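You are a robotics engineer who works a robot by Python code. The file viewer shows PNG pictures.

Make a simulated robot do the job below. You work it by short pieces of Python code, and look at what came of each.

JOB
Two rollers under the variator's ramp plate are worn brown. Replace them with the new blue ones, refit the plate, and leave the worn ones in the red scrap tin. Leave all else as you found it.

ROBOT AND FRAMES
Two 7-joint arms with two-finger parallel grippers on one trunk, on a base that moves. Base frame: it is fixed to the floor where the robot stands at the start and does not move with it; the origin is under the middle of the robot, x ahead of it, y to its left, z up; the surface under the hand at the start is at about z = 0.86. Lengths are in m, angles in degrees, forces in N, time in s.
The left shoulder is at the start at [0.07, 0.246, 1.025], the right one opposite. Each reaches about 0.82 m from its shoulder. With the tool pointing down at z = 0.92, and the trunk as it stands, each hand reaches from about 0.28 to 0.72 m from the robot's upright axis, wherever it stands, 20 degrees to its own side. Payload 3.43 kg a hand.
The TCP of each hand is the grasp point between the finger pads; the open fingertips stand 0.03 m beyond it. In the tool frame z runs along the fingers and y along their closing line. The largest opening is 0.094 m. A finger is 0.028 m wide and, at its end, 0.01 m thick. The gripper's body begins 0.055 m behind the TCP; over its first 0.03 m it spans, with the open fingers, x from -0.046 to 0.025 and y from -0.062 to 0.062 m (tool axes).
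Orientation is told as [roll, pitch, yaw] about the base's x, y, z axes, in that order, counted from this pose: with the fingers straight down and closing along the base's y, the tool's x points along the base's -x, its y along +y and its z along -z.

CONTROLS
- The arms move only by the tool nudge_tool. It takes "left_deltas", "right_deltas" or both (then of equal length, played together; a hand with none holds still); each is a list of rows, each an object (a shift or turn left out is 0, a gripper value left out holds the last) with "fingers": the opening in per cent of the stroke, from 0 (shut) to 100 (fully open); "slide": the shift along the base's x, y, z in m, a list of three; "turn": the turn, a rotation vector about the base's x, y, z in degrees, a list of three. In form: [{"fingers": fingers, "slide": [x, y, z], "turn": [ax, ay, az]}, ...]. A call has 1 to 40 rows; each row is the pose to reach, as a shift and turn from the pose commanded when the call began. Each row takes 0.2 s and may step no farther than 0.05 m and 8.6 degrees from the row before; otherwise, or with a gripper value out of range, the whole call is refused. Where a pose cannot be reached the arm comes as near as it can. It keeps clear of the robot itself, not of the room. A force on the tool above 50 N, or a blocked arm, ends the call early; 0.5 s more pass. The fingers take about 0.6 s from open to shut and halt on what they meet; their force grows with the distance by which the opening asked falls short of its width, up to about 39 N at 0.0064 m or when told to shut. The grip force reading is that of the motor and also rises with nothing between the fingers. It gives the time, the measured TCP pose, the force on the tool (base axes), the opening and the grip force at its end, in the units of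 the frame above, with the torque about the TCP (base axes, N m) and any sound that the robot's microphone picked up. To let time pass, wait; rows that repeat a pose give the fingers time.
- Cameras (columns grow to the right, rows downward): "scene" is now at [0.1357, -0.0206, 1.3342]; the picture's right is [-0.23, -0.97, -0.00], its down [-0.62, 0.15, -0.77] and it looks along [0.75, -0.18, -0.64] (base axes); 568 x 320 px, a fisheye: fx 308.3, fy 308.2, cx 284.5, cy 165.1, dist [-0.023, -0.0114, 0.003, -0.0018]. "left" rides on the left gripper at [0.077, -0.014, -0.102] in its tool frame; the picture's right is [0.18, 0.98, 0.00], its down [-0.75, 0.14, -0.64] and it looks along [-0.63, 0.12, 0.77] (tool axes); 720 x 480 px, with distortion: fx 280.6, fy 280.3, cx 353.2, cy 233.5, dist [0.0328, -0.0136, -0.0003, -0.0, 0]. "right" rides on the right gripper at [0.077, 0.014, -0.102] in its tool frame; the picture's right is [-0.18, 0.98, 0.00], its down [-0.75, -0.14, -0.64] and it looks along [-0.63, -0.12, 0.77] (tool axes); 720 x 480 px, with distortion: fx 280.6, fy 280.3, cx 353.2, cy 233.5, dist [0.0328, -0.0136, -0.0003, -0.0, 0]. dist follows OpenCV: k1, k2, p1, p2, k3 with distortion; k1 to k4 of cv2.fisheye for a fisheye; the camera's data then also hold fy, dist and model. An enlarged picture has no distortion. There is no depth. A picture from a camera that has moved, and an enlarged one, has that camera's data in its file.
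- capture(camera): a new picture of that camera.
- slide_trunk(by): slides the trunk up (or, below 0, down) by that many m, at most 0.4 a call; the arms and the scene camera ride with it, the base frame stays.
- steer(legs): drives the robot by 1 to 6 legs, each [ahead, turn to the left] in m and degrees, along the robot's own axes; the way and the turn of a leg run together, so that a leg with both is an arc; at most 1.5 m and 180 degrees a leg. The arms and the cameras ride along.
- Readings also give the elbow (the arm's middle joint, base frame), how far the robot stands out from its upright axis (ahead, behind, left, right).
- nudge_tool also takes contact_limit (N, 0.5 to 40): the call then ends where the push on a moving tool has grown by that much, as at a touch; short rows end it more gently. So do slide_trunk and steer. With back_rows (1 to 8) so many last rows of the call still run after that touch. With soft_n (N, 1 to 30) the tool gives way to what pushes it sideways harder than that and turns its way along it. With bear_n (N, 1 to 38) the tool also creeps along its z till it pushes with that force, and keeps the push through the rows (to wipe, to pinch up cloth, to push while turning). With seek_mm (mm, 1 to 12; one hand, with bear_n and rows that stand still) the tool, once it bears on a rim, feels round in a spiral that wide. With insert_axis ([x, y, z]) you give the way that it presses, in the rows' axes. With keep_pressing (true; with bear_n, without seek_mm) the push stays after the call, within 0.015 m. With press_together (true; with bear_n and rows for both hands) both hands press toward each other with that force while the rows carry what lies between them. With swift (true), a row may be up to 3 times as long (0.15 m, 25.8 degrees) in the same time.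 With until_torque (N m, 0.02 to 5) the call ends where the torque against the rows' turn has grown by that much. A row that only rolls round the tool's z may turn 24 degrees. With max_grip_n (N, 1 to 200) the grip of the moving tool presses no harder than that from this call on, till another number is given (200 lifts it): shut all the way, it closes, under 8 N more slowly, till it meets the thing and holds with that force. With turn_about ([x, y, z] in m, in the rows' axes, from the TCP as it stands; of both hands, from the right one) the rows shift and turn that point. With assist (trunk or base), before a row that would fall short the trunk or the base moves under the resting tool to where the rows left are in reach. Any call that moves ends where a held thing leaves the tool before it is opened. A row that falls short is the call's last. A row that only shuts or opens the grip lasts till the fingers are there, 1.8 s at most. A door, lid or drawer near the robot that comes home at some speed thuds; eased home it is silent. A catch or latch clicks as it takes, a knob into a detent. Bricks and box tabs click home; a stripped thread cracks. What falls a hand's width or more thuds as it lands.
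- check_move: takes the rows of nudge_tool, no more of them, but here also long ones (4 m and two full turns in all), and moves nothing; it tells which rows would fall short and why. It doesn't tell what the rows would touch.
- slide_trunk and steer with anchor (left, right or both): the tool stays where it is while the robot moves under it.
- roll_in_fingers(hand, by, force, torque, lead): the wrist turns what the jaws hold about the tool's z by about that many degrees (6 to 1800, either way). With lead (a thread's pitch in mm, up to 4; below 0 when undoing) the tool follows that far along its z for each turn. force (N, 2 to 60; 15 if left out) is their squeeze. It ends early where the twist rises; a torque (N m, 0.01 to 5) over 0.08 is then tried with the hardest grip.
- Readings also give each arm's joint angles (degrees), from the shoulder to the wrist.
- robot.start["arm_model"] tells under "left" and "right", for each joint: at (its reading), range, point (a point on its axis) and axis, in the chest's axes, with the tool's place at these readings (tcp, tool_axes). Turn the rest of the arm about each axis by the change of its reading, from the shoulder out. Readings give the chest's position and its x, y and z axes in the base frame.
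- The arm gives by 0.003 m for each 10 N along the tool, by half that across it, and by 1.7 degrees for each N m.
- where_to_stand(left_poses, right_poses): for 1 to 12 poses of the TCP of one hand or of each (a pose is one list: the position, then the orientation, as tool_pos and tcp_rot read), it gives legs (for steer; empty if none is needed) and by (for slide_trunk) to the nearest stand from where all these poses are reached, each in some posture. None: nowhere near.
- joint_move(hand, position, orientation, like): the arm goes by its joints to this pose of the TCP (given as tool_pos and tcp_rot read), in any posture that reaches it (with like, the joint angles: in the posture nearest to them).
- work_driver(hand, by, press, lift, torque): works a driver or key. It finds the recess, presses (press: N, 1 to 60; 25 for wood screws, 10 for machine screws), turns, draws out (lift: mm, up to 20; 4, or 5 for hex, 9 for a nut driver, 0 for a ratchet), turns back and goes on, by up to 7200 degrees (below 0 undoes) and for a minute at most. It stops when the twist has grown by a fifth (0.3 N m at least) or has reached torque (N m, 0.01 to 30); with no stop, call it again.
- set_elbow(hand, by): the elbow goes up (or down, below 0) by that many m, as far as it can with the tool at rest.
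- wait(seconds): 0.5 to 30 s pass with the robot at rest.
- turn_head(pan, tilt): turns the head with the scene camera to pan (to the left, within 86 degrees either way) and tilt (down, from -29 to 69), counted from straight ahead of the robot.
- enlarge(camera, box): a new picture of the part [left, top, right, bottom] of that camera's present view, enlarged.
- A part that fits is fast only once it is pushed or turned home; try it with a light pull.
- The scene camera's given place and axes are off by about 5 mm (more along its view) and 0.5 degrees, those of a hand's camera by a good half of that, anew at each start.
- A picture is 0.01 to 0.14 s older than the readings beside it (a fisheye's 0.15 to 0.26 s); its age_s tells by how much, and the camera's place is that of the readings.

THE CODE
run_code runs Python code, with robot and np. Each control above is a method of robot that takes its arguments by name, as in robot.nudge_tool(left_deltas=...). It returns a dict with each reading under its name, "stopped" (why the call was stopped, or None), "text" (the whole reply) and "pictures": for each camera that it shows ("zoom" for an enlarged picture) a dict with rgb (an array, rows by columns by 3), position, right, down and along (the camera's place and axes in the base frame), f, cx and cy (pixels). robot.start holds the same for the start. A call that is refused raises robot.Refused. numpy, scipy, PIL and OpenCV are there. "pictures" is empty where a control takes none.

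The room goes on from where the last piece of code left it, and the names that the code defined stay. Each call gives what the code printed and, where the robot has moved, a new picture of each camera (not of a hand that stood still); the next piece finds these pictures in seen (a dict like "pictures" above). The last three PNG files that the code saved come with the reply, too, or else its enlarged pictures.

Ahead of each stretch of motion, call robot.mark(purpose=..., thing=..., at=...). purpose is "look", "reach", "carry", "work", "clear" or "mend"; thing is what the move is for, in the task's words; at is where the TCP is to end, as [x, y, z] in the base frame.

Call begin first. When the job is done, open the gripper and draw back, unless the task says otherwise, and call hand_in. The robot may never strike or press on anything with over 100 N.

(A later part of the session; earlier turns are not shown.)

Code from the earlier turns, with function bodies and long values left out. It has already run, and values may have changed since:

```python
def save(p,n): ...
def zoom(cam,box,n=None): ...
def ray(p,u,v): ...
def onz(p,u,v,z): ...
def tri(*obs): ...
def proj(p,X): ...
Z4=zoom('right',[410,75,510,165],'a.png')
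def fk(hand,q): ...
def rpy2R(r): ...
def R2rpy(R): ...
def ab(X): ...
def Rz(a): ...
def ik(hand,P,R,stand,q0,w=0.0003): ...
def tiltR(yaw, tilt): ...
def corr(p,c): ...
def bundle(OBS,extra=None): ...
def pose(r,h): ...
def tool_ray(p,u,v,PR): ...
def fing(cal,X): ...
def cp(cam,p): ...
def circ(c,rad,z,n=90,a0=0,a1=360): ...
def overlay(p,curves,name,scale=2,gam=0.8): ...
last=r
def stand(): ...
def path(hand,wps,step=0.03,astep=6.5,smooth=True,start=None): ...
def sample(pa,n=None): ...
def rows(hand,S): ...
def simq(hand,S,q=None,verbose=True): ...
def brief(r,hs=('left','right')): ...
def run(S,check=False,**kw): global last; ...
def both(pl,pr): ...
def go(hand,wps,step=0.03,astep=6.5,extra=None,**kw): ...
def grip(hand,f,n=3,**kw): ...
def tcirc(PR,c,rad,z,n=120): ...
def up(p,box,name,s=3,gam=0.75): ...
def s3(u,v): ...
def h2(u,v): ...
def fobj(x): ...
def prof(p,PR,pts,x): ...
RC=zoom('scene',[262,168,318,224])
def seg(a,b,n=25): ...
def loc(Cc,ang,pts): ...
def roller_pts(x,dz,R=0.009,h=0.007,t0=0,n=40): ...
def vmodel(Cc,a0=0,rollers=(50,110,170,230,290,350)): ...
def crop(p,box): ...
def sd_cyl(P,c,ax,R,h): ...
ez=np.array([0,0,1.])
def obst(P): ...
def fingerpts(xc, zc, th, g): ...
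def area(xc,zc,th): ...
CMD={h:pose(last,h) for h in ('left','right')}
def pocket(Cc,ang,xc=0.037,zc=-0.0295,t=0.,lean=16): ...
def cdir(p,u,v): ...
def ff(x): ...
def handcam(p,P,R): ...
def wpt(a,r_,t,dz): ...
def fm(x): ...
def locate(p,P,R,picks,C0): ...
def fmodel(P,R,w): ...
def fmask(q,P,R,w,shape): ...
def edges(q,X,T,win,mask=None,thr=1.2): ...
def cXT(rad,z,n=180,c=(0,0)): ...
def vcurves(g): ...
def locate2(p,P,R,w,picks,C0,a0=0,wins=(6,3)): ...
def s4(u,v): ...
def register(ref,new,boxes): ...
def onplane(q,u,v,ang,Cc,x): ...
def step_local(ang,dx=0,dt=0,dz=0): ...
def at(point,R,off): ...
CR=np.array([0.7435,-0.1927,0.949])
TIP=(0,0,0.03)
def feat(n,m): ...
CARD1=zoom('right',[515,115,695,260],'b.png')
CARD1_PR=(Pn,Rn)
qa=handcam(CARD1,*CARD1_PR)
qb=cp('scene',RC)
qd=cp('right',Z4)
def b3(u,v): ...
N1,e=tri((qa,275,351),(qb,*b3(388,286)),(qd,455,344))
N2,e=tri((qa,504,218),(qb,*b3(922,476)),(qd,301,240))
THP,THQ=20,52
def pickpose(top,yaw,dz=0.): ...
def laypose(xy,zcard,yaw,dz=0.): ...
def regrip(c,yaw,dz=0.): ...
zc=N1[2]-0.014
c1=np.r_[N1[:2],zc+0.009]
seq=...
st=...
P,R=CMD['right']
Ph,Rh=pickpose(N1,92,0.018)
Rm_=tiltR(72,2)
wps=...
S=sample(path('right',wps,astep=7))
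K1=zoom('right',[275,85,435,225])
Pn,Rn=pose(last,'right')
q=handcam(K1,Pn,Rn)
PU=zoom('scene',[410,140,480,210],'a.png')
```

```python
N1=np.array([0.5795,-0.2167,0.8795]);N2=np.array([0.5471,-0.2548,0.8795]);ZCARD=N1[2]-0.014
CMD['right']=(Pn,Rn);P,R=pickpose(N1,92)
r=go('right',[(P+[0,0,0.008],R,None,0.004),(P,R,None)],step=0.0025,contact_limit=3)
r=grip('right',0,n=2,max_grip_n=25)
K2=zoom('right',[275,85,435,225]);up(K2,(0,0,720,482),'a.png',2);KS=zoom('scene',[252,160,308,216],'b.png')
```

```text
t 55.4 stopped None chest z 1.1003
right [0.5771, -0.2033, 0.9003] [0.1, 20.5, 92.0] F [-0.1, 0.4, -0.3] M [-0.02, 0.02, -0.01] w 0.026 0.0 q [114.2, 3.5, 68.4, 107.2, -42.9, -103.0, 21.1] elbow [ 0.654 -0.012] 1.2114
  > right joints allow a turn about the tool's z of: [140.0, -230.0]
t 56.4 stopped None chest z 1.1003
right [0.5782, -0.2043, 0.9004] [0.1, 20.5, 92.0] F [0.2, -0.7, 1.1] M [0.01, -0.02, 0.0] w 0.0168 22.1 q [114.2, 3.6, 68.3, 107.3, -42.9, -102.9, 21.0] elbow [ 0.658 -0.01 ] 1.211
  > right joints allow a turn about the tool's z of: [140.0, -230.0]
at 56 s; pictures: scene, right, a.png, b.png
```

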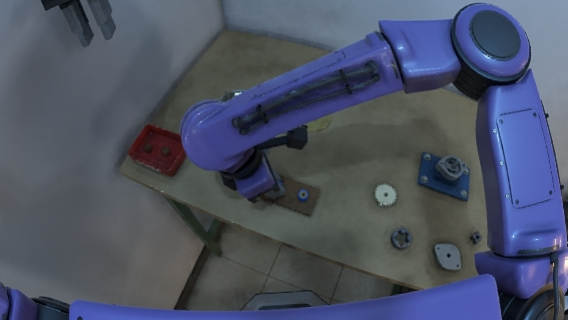

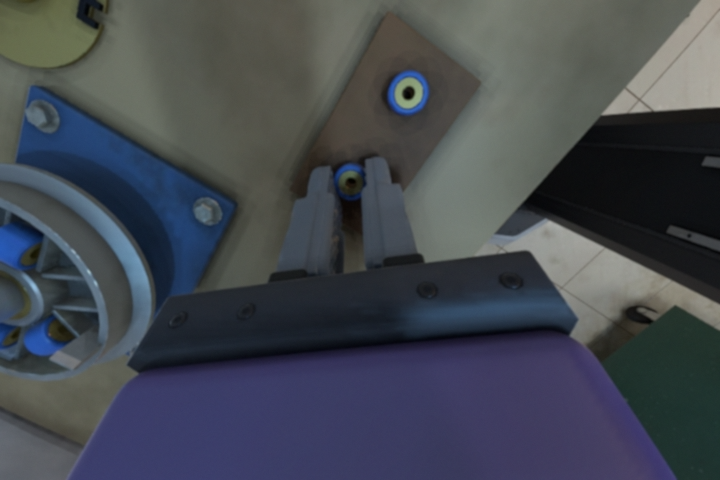

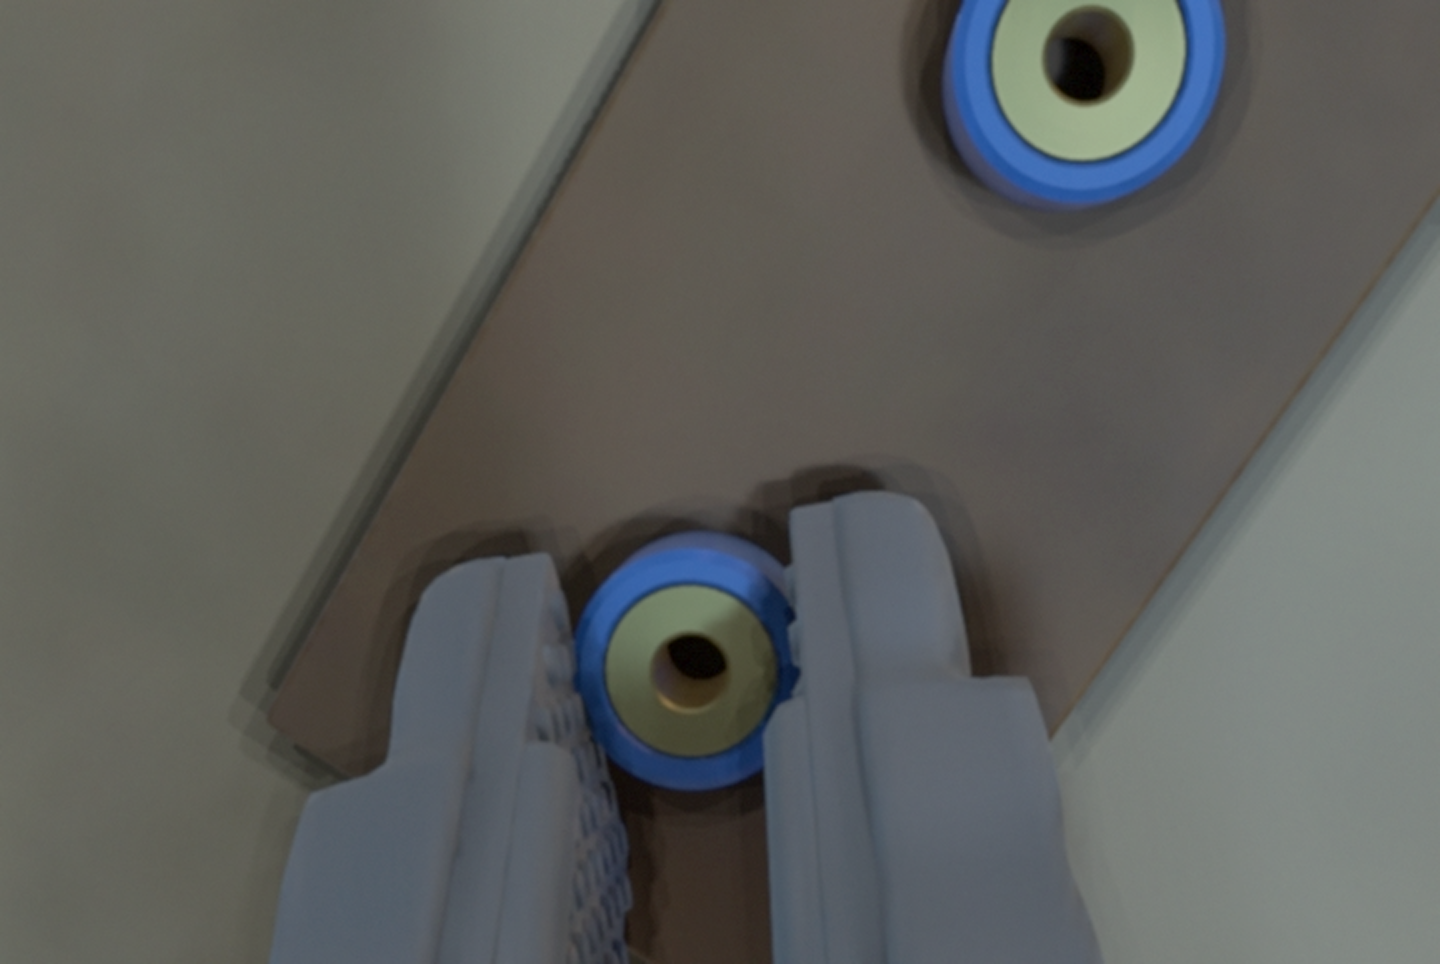

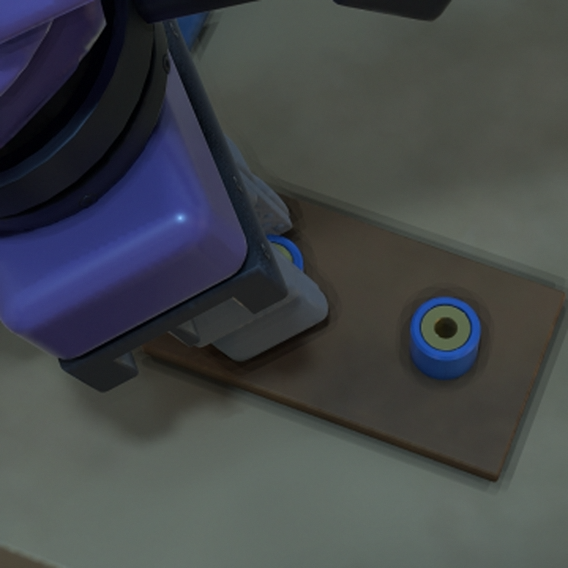

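```python
XO=(0.003,0,0.03)
def tipover(xy,yaw):
    P,R=CMD['right'];X0=P+R@np.array(XO);S=[]
    X1=np.r_[xy,ZCARD+0.021];n=12
    S.append((at(X0+[0,0,0.006],R,XO),R,None))
    for k in range(1,n+1):
        s_=k/n;Rk=tiltR(yaw,-THP+(THP+THQ)*s_);X=X0+(X1-X0)*s_;X[2]=X1[2] if k>1 else ZCARD+0.018
        S.append((at(X,Rk,XO),Rk,None))
    return S
LAY=np.array([0.5765,-0.2167])
S=tipover(LAY,92);simq('right',S);ck=robot.check_move(right_deltas=rows('right',S+[(*laypose(LAY,ZCARD,92),None)]))['text'];print(ck)
robot.mark(purpose='carry',thing='new blue roller',at=[float(x) for x in laypose(LAY,ZCARD,92)[0]])
if ck.startswith('every'):
    r=run({'right':S})
    K3=zoom('right',[275,85,435,225]);up(K3,(0,0,720,482),'a.png',2);KS=zoom('scene',[252,160,308,216],'b.png')
```

```text
right q [ 75.  54.  93. 121. -46. -59. -41.] elbow [ 0.681 -0.254] 1.051 max b -0.016 err 0.0
every row is in reach
t 59.5 stopped None chest z 1.0981
right [0.5764, -0.2398, 0.9059] [-0.5, -51.7, 92.2] F [-0.9, -0.1, -0.4] M [0.0, 0.0, 0.0] w 0.0165 21.6 q [75.7, 54.6, 92.3, 121.7, -46.0, -58.3, -40.4] elbow [ 0.683 -0.255] 1.0516
  > right joints allow a turn about the tool's z of: [300.0, -150.0]
at 59 s; pictures: scene, right, a.png, b.png
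```

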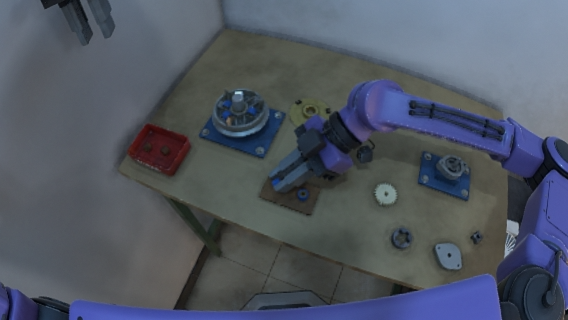

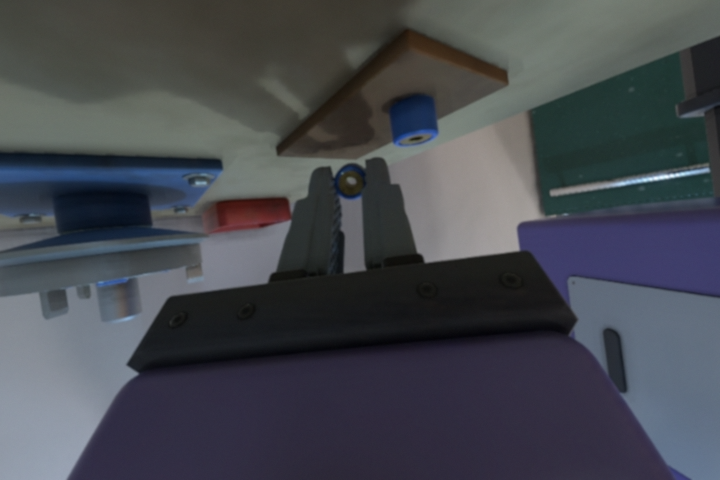

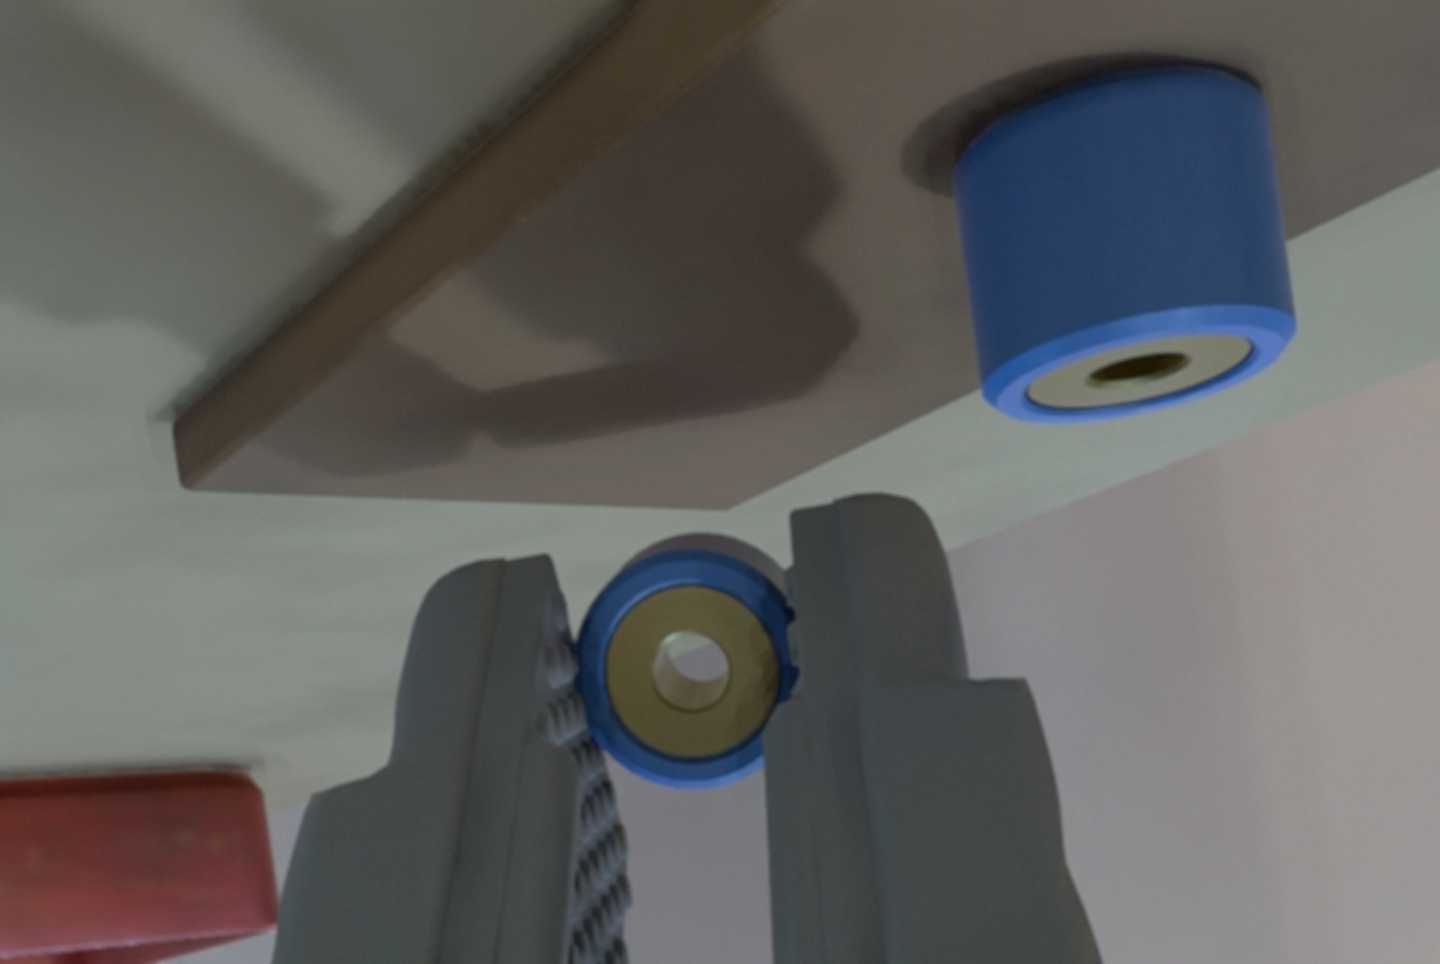

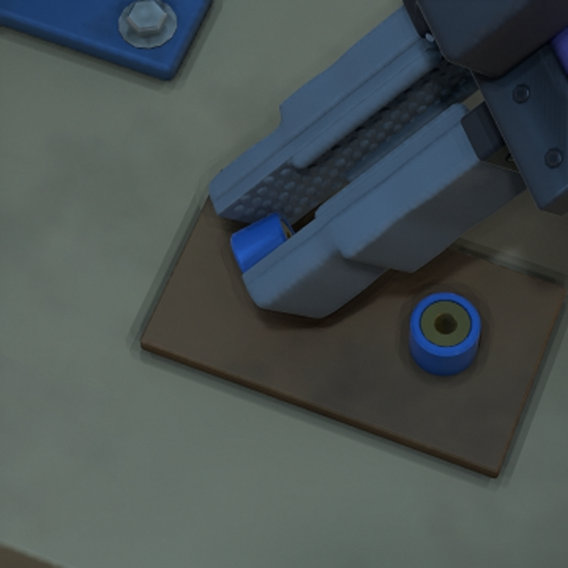

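```python
P,R=CMD['right']
r=go('right',[(P+[0,0,-0.006],R,None,0.003),(P+[0,0,-0.0125],R,None)],step=0.0015,contact_limit=2.5)
K3=zoom('right',[275,85,435,225],'a.png');print('X height',(np.array(r['right_tool_pos'])+rpy2R(r['right_tcp_rot'])@XO)[2]-ZCARD)
```

```text
t 61.5 stopped stopped in row 7 (right hand): the force on the tool changed by as much as was asked; the commanded pose now lies on the row's line, as far along as the tool got chest z 1.0981
right [0.5768, -0.2394, 0.8964] [0.4, -51.8, 91.5] F [-0.3, 0.8, 1.3] M [0.06, 0.0, 0.04] w 0.0165 21.2 q [74.9, 54.3, 91.6, 121.1, -46.2, -57.7, -41.5] elbow [ 0.681 -0.253] 1.0501
  > right joints allow a turn about the tool's z of: [300.0, -150.0]
  > stopped in row 7 (right hand): the force on the tool changed by as much as was asked; the commanded pose now lies on the row's line, as far along as the tool got
X height 0.009990629565038378
at 61 s; pictures: scene, right, a.png
```

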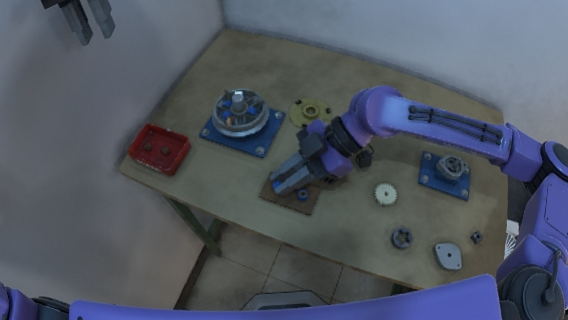

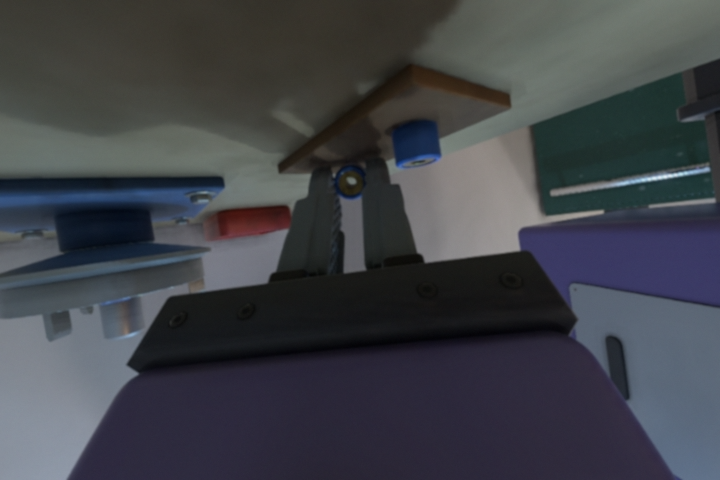

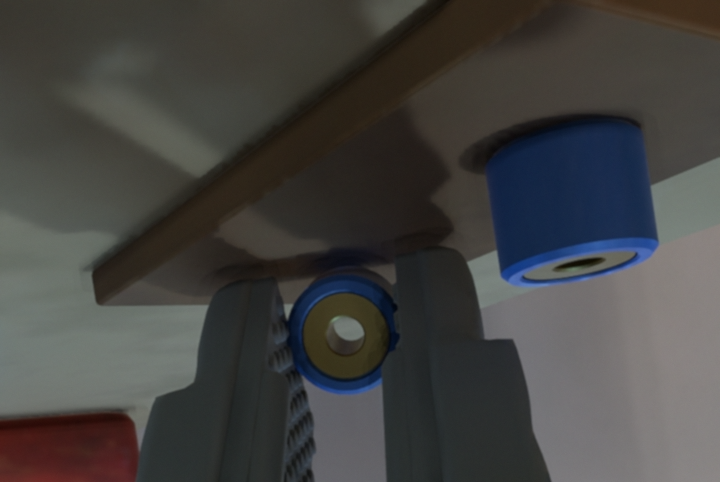

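```python
robot.mark(purpose='clear',thing='new blue roller',at=[float(x) for x in CMD['right'][0]])
P,R=CMD['right']
r=run({'right':[(P,R,22),(P,R,26),(P,R,26)]})
K3=zoom('right',[275,85,435,225],'a.png');KS=zoom('scene',[252,160,308,216],'b.png')
```

```text
t 62.9 stopped None chest z 1.0981
right [0.5772, -0.2396, 0.8961] [0.4, -51.8, 91.5] F [-0.3, -0.6, -0.5] M [-0.01, 0.01, -0.02] w 0.0245 0.0 q [74.9, 54.3, 91.5, 121.0, -46.2, -57.6, -41.6] elbow [ 0.681 -0.253] 1.0501
  > right joints allow a turn about the tool's z of: [300.0, -150.0]
at 63 s; pictures: scene, right, a.png, b.png
```

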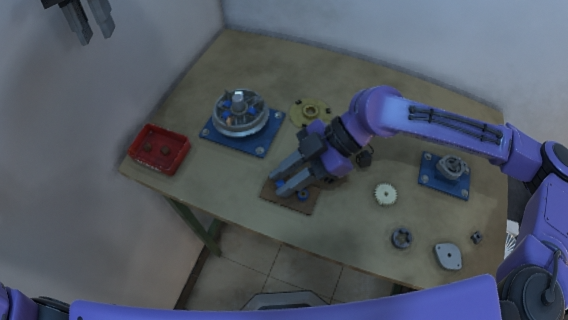

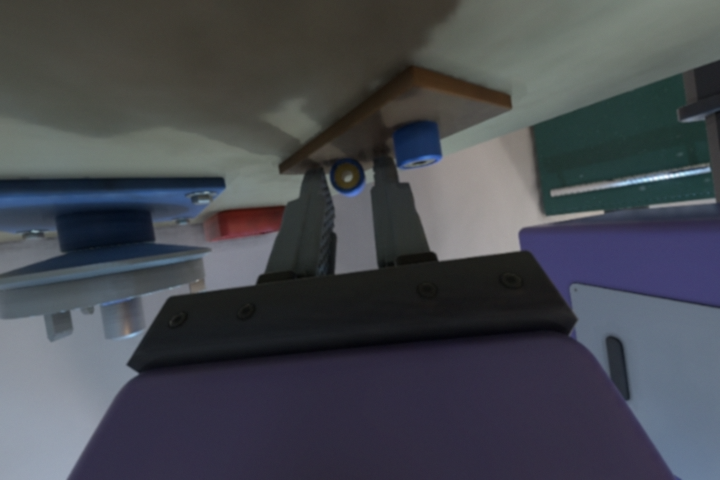

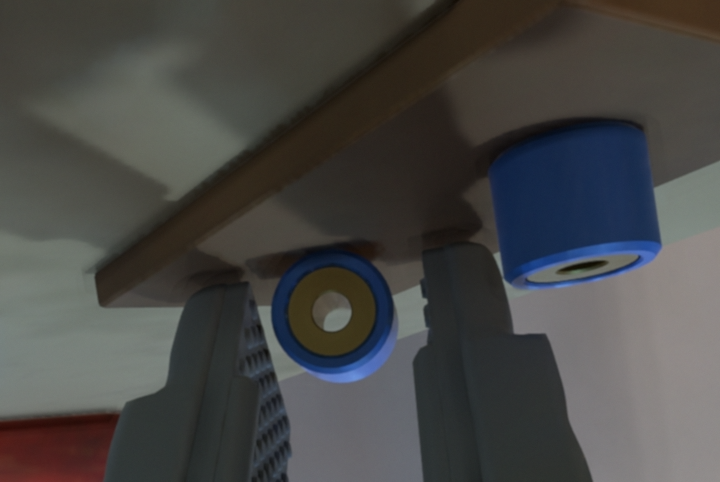

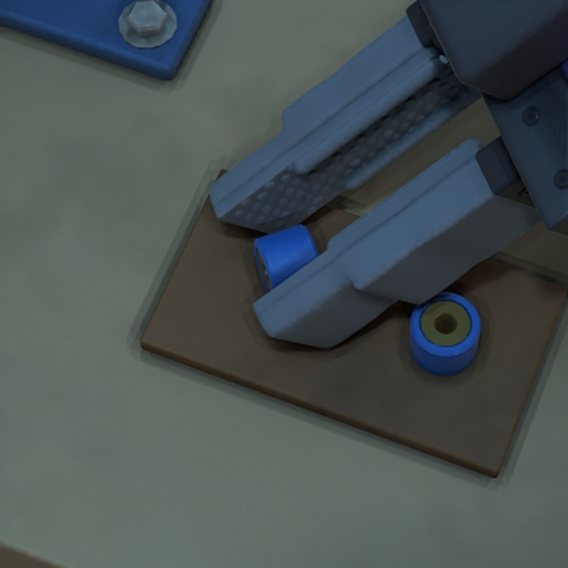

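```python
def lift_and_turn(c,yaw0,yaw1,f=None):
    P,R=CMD['right'];T0=P+R@np.array(TIP)
    Ra=tiltR(yaw0,40);Rb=tiltR((yaw0*2+yaw1)/3,18);Rc=tiltR((yaw0+yaw1*3)/4,-6)
    wps=[(at(T0+[0,0,0.024],Ra,TIP),Ra,None,0.012),(at(T0+[0,0,0.032],Rb,TIP),Rb,f),(at(np.r_[c[:2],T0[2]+0.032],Rc,TIP),Rc,f),(*regrip(c,yaw1,0.022),f)]
    return sample(path('right',wps,astep=7.5))
CMD['right']=pose(last,'right')
c1=np.array([0.578,-0.2195,ZCARD+0.009])
S=lift_and_turn(c1,92,178);simq('right',S);ck=robot.check_move(right_deltas=rows('right',S))['text'];print(ck,len(S))
robot.mark(purpose='reach',thing='new blue roller',at=[float(x) for x in regrip(c1,178)[0]])
if ck.startswith('every'):
    r=run({'right':S})
    K1=zoom('right',[275,105,435,245]);up(K1,(0,0,720,482),'a.png',2);KS=zoom('scene',[252,160,308,216],'b.png')
```

```text
right q [  97.   27.   87.  127.  -69. -103.  -61.] elbow [ 0.706 -0.119] 1.128 max b -0.106 err 0.0
every row is in reach 17
t 66.8 stopped None chest z 1.0944
right [0.5781, -0.218, 0.9295] [-0.2, 16.4, 178.2] F [-0.3, -1.1, -0.5] M [-0.03, -0.01, 0.04] w 0.0245 0.0 q [97.3, 27.2, 87.7, 127.0, -68.1, -103.6, -60.3] elbow [ 0.707 -0.117] 1.1291
  > right joints allow a turn about the tool's z of: [300.0, -120.0]
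at 67 s; pictures: scene, right, a.png, b.png
```

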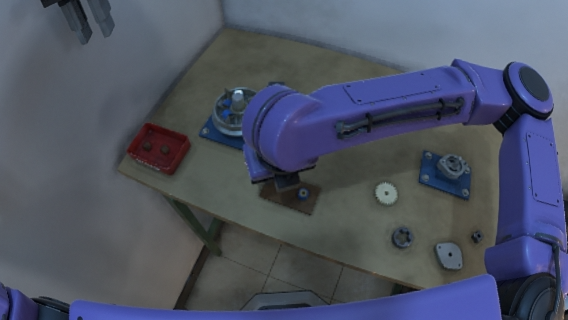

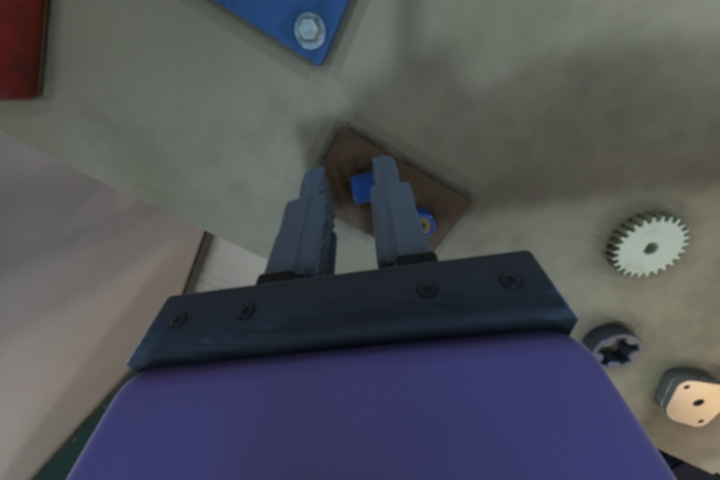

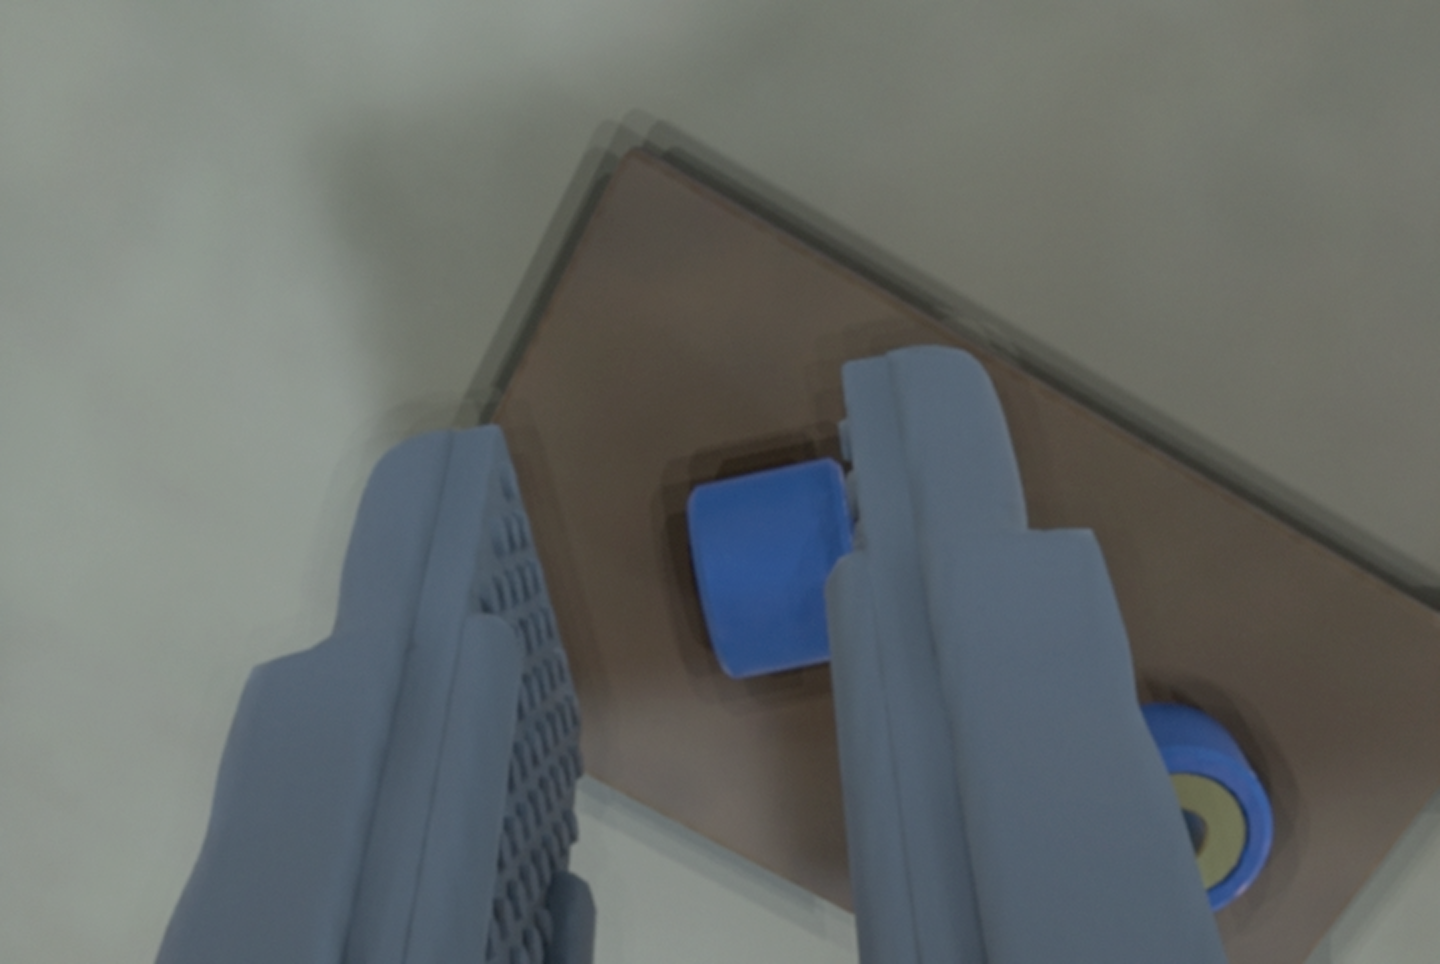

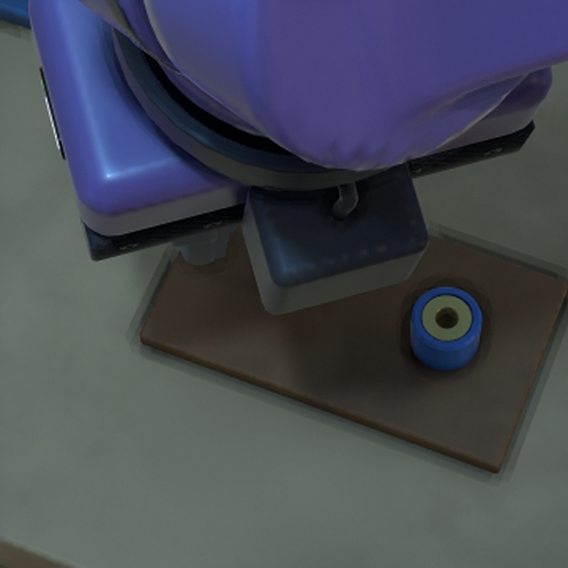

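```python
Pn,Rn=pose(last,'right');q=handcam(K1,Pn,Rn)
for z in (-0.002,0,0.002): print(z,np.linalg.norm((onz(q,*h2(635,150),ZCARD+z)-onz(q,*h2(1186,838),ZCARD+0.014+z))[:2]))
def lying(q,a,b,c_):
    z=ZCARD+0.009;A,B,Cq=[onz(q,*h2(*p),z) for p in (a,b,c_)];ax=(B-A)/np.linalg.norm(B-A)
    print('len',np.linalg.norm(B-A),'dia',np.linalg.norm(np.cross(Cq-A,ax)))
    n=np.cross(ez,ax);n*=np.sign(n@(Cq-A));return (A+B)/2+n*(n@(Cq-A))/2,np.degrees(np.arctan2(ax[1],ax[0]))
c1,ang=lying(q,(689,488),(840,456),(728,680));print(c1,ang)
yaw=(ang-90)%360;yaw=yaw if abs(yaw-178)<45 else (yaw+180)%360;print(yaw)
overlay(q,[loc(c1,yaw,roller_pts(0,0,R=0.0095))],'a.png',2)
```

```text
-0.002 0.08061983454041513
0 0.07969373509192795
0.002 0.07876763895283742
len 0.014020284854955491 dia 0.01862056852860109
[ 0.5776 -0.2226  0.8745] -89.27139506534617
180.72860493465384
at 67 s; pictures: a.png
```

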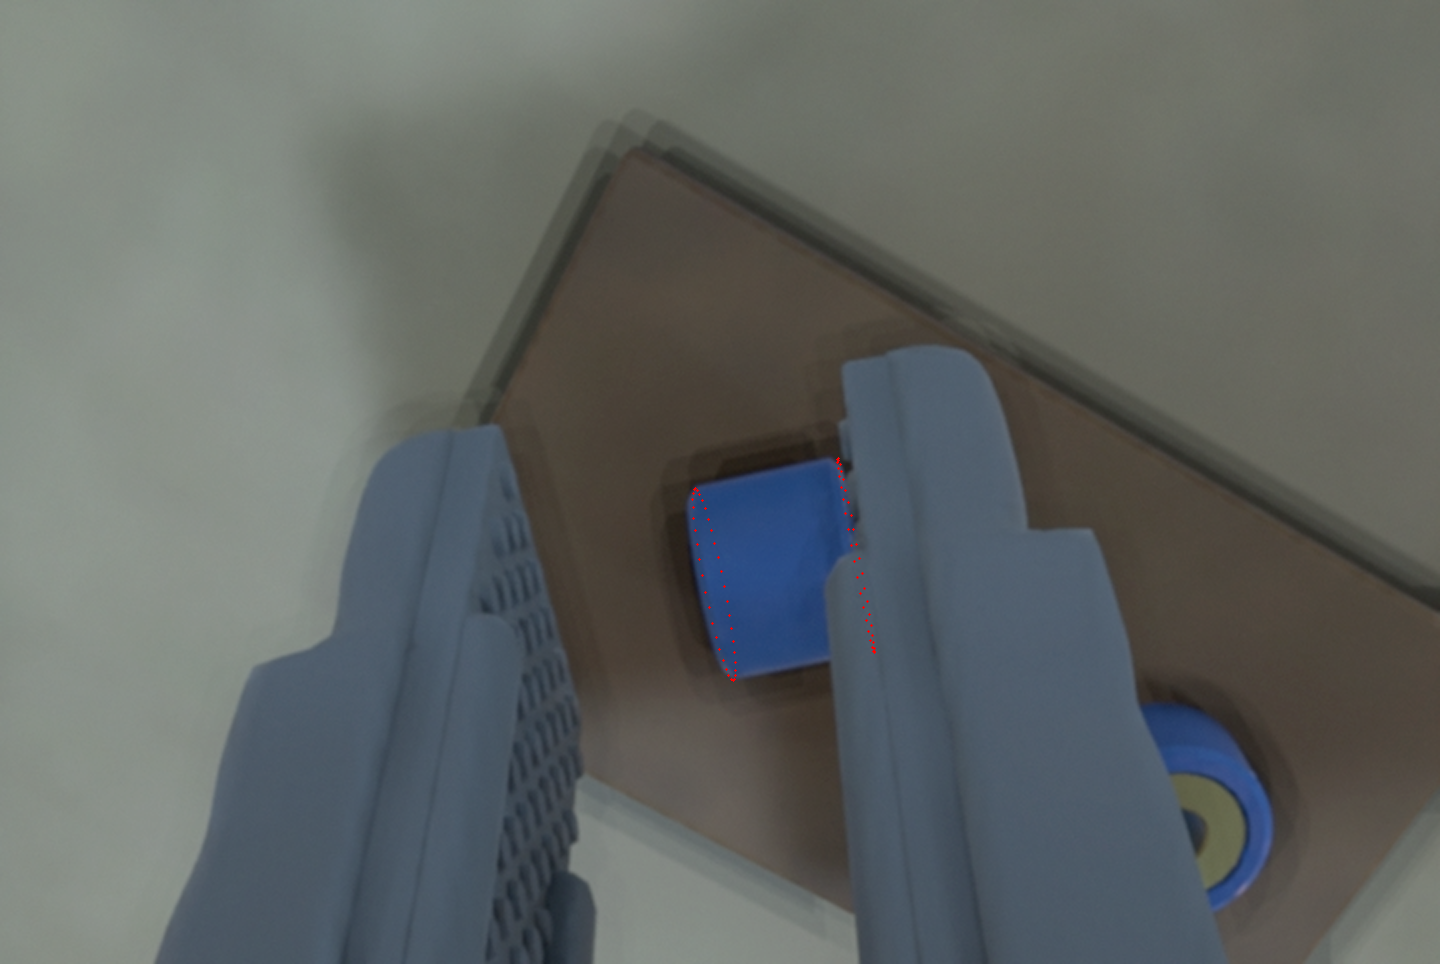

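```python
CMD['right']=(Pn,Rn);c1[2]=ZCARD+0.0085;P,R=regrip(c1,180.7)
r=go('right',[(P+[0,0,0.013],R,None,0.005),(P,R,None)],step=0.004,contact_limit=3)
r=grip('right',0,n=2,max_grip_n=20)
K2=zoom('right',[275,95,435,235]);up(K2,(0,0,720,482),'a.png',2)
```

```text
t 68.5 stopped None chest z 1.0946
right [0.5785, -0.2235, 0.9057] [0.1, 15.7, -179.5] F [-0.2, 0.4, 1.3] M [0.0, 0.0, -0.04] w 0.0245 0.0 q [94.3, 28.5, 85.7, 127.4, -72.5, -101.7, -63.8] elbow [ 0.707 -0.122] 1.1132
  > right joints allow a turn about the tool's z of: [310.0, -110.0]
t 69.9 stopped None chest z 1.0946
right [0.578, -0.2231, 0.9062] [0.1, 15.7, -179.5] F [0.6, -0.7, -0.6] M [0.03, -0.01, 0.0] w 0.0131 18.9 q [94.4, 28.4, 85.7, 127.5, -72.4, -101.7, -63.7] elbow [ 0.708 -0.125] 1.1095
  > right joints allow a turn about the tool's z of: [310.0, -110.0]
at 70 s; pictures: scene, right, a.png
```

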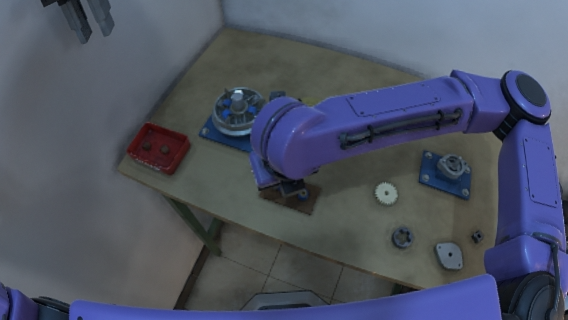

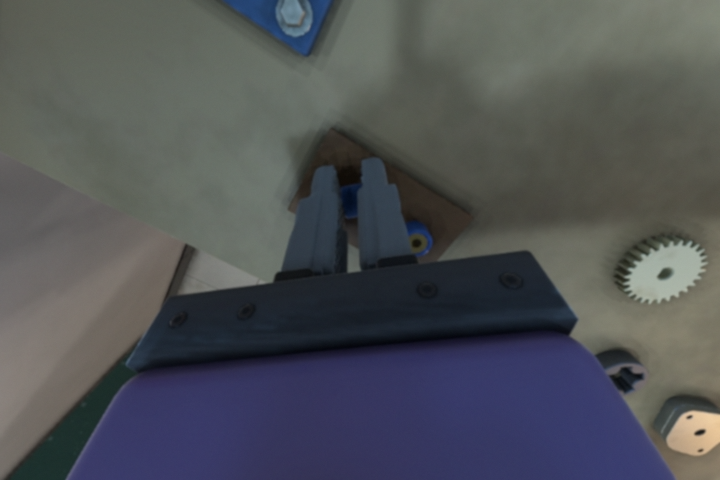

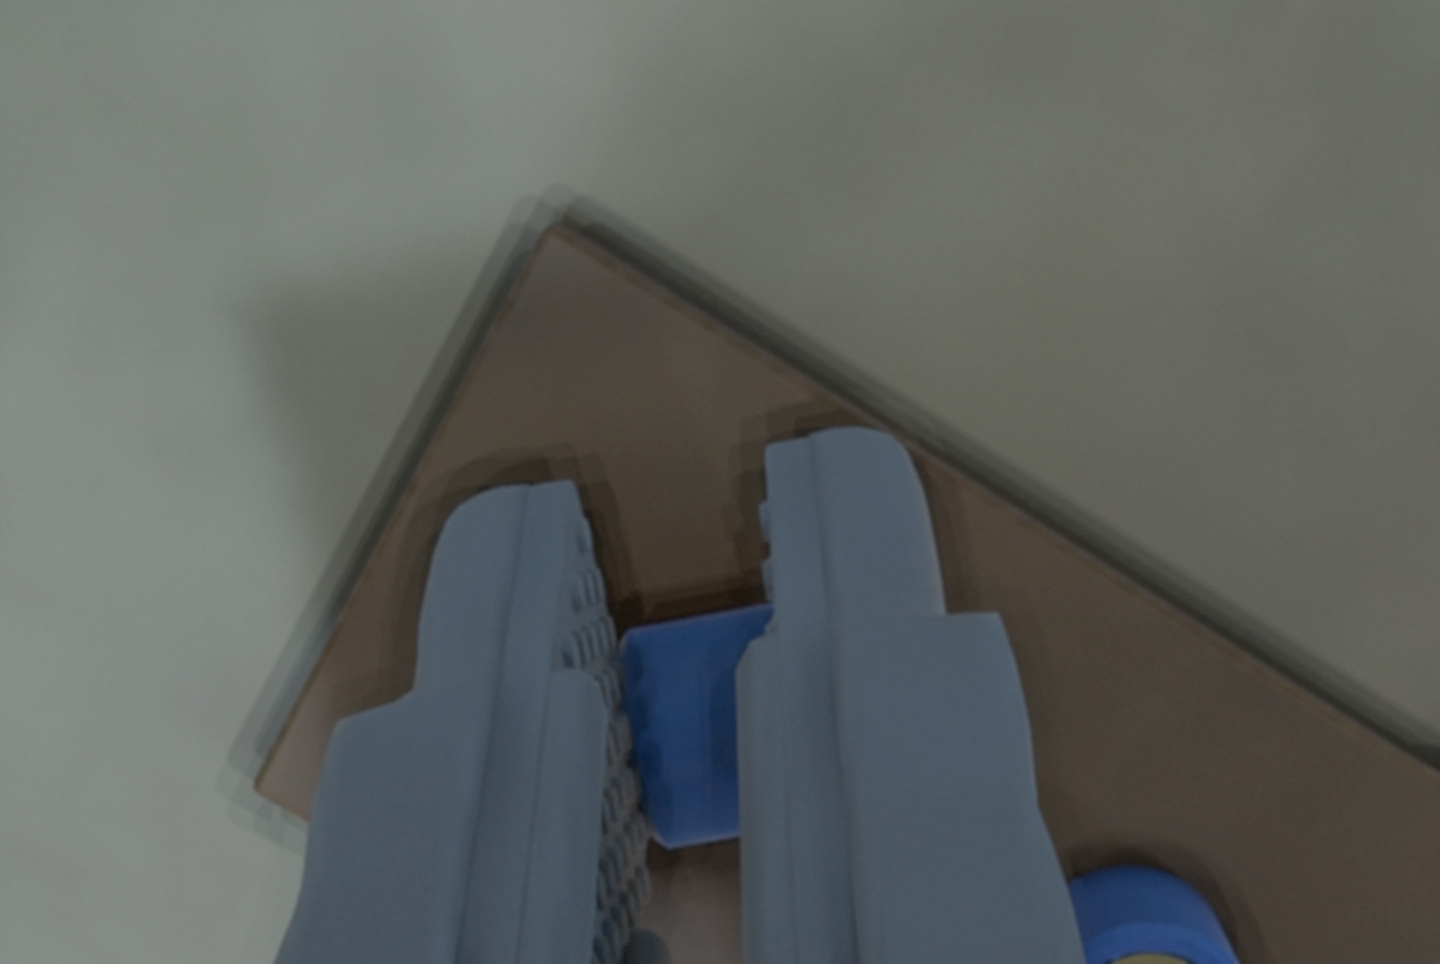

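```python
ROFF=(-0.0101,0,0.0305);CR=np.array([0.7433,-0.1940,0.9493])
P,R=CMD['right'];Ph,Rh=pocket(CR,289.4,xc=0.038,zc=-0.003,t=0.0)
Ra=tiltR(160,-16);Rb=tiltR(118,-16)
wps=[(P+[0.002,0,0.02],R,None,0.015),(at([0.635,-0.226,0.94],Ra,ROFF),Ra,None),(at([0.735,-0.226,0.968],Rb,ROFF),Rb,None),(Ph+[0,0,0.015],Rh,None,0.015),(Ph,Rh,None,0.008)]
S=sample(path('right',wps,step=0.025,astep=7));simq('right',S);ck=robot.check_move(right_deltas=rows('right',S))['text'];print(ck,len(S))
robot.mark(purpose='carry',thing='new blue roller',at=[float(x) for x in pocket(CR,290)[0]])
if ck.startswith('every'):
    r=run({'right':S})
    H1=zoom('right',[275,85,435,225]);up(H1,(0,0,720,482),'a.png',2);HS=zoom('scene',[212,80,270,138],'b.png')
```

```text
right q [ 110.   -1.   75.   69.  -43. -112.  -21.] elbow [0.652 0.01 ] 1.185 max b 0.01 err 0.0
every row is in reach 14
t 73.2 stopped None chest z 1.0967
right [0.7529, -0.2219, 0.9767] [0.3, 15.8, 109.6] F [0.1, 0.2, -0.4] M [0.01, -0.03, 0.0] w 0.0131 18.5 q [109.3, -0.7, 74.8, 69.2, -43.0, -112.1, -21.6] elbow [0.656 0.009] 1.1886
  > right joints allow a turn about the tool's z of: [180.0, -180.0]
at 73 s; pictures: scene, right, a.png, b.png
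```

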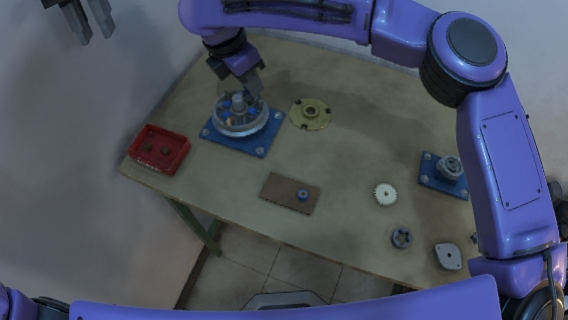

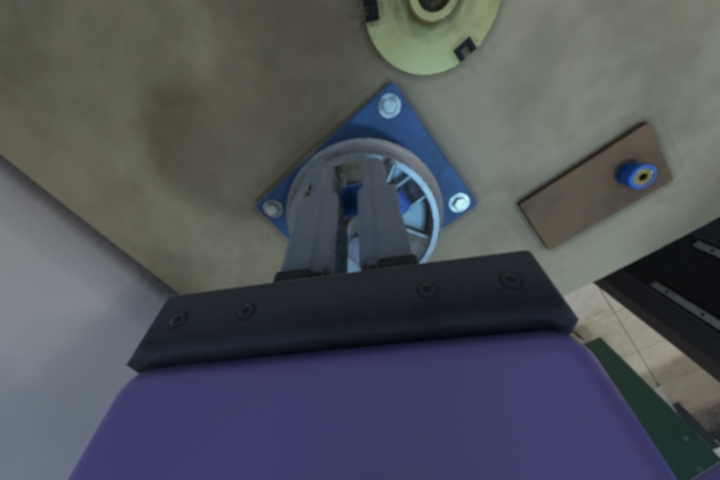

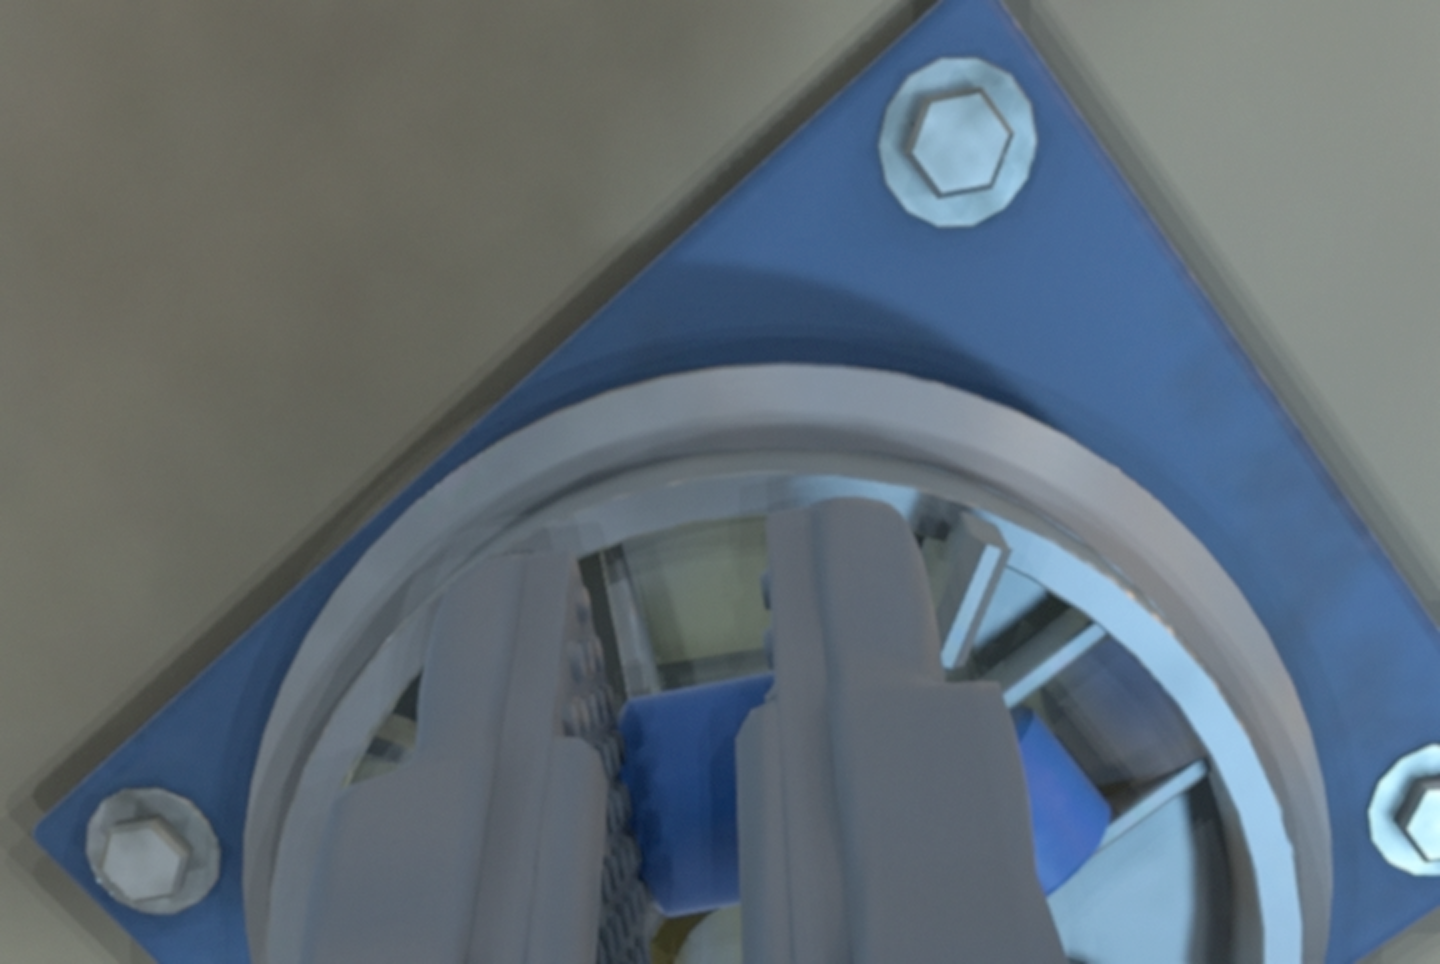

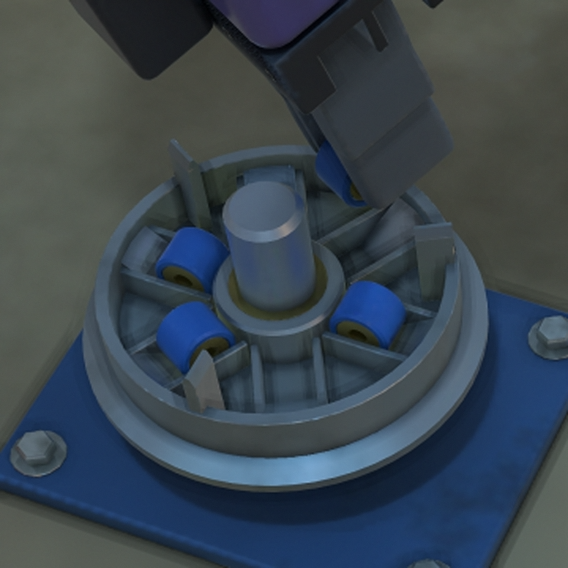

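```python
Pn,Rn=pose(last,'right')
q,Cc,a0=locate2(H1,Pn,Rn,0.0131,dict(boltR=h2(962,143),boltB=h2(142,858),rib260o=h2(1002,546),rib260i=h2(950,665)),CR)
print('tip',Rz(-290-a0)@(Pn+0.03*Rn[:,2]-Cc))
CMD['right']=(Pn,Rn)
P1,R1=pocket(Cc,290+a0,xc=0.0387,zc=-0.010,t=0.0002);P2,_=pocket(Cc,290+a0,xc=0.0387,zc=-0.0185,t=0.0002)
r=go('right',[(P1,R1,None),(P2,R1,None)],step=0.0035,contact_limit=4)
H2=zoom('right',[275,85,435,225]);up(H2,(0,0,720,482),'a.png',2)
```

```text
picks only [ 0.7427 -0.1937  0.9505 -0.5907]
with edges [ 0.7432 -0.194   0.9515 -0.8341] n 98 cost 11.2
tip [ 0.0377 -0.0001 -0.0036]
t 74.7 stopped None chest z 1.0967
right [0.7548, -0.2219, 0.9595] [-0.2, 16.2, 109.0] F [-0.5, 0.2, 0.5] M [-0.01, 0.02, -0.02] w 0.0131 18.5 q [108.3, -0.8, 73.6, 69.9, -45.1, -109.8, -21.2] elbow [0.655 0.012] 1.1799
  > right joints allow a turn about the tool's z of: [190.0, -180.0]
at 75 s; pictures: scene, right, a.png
```

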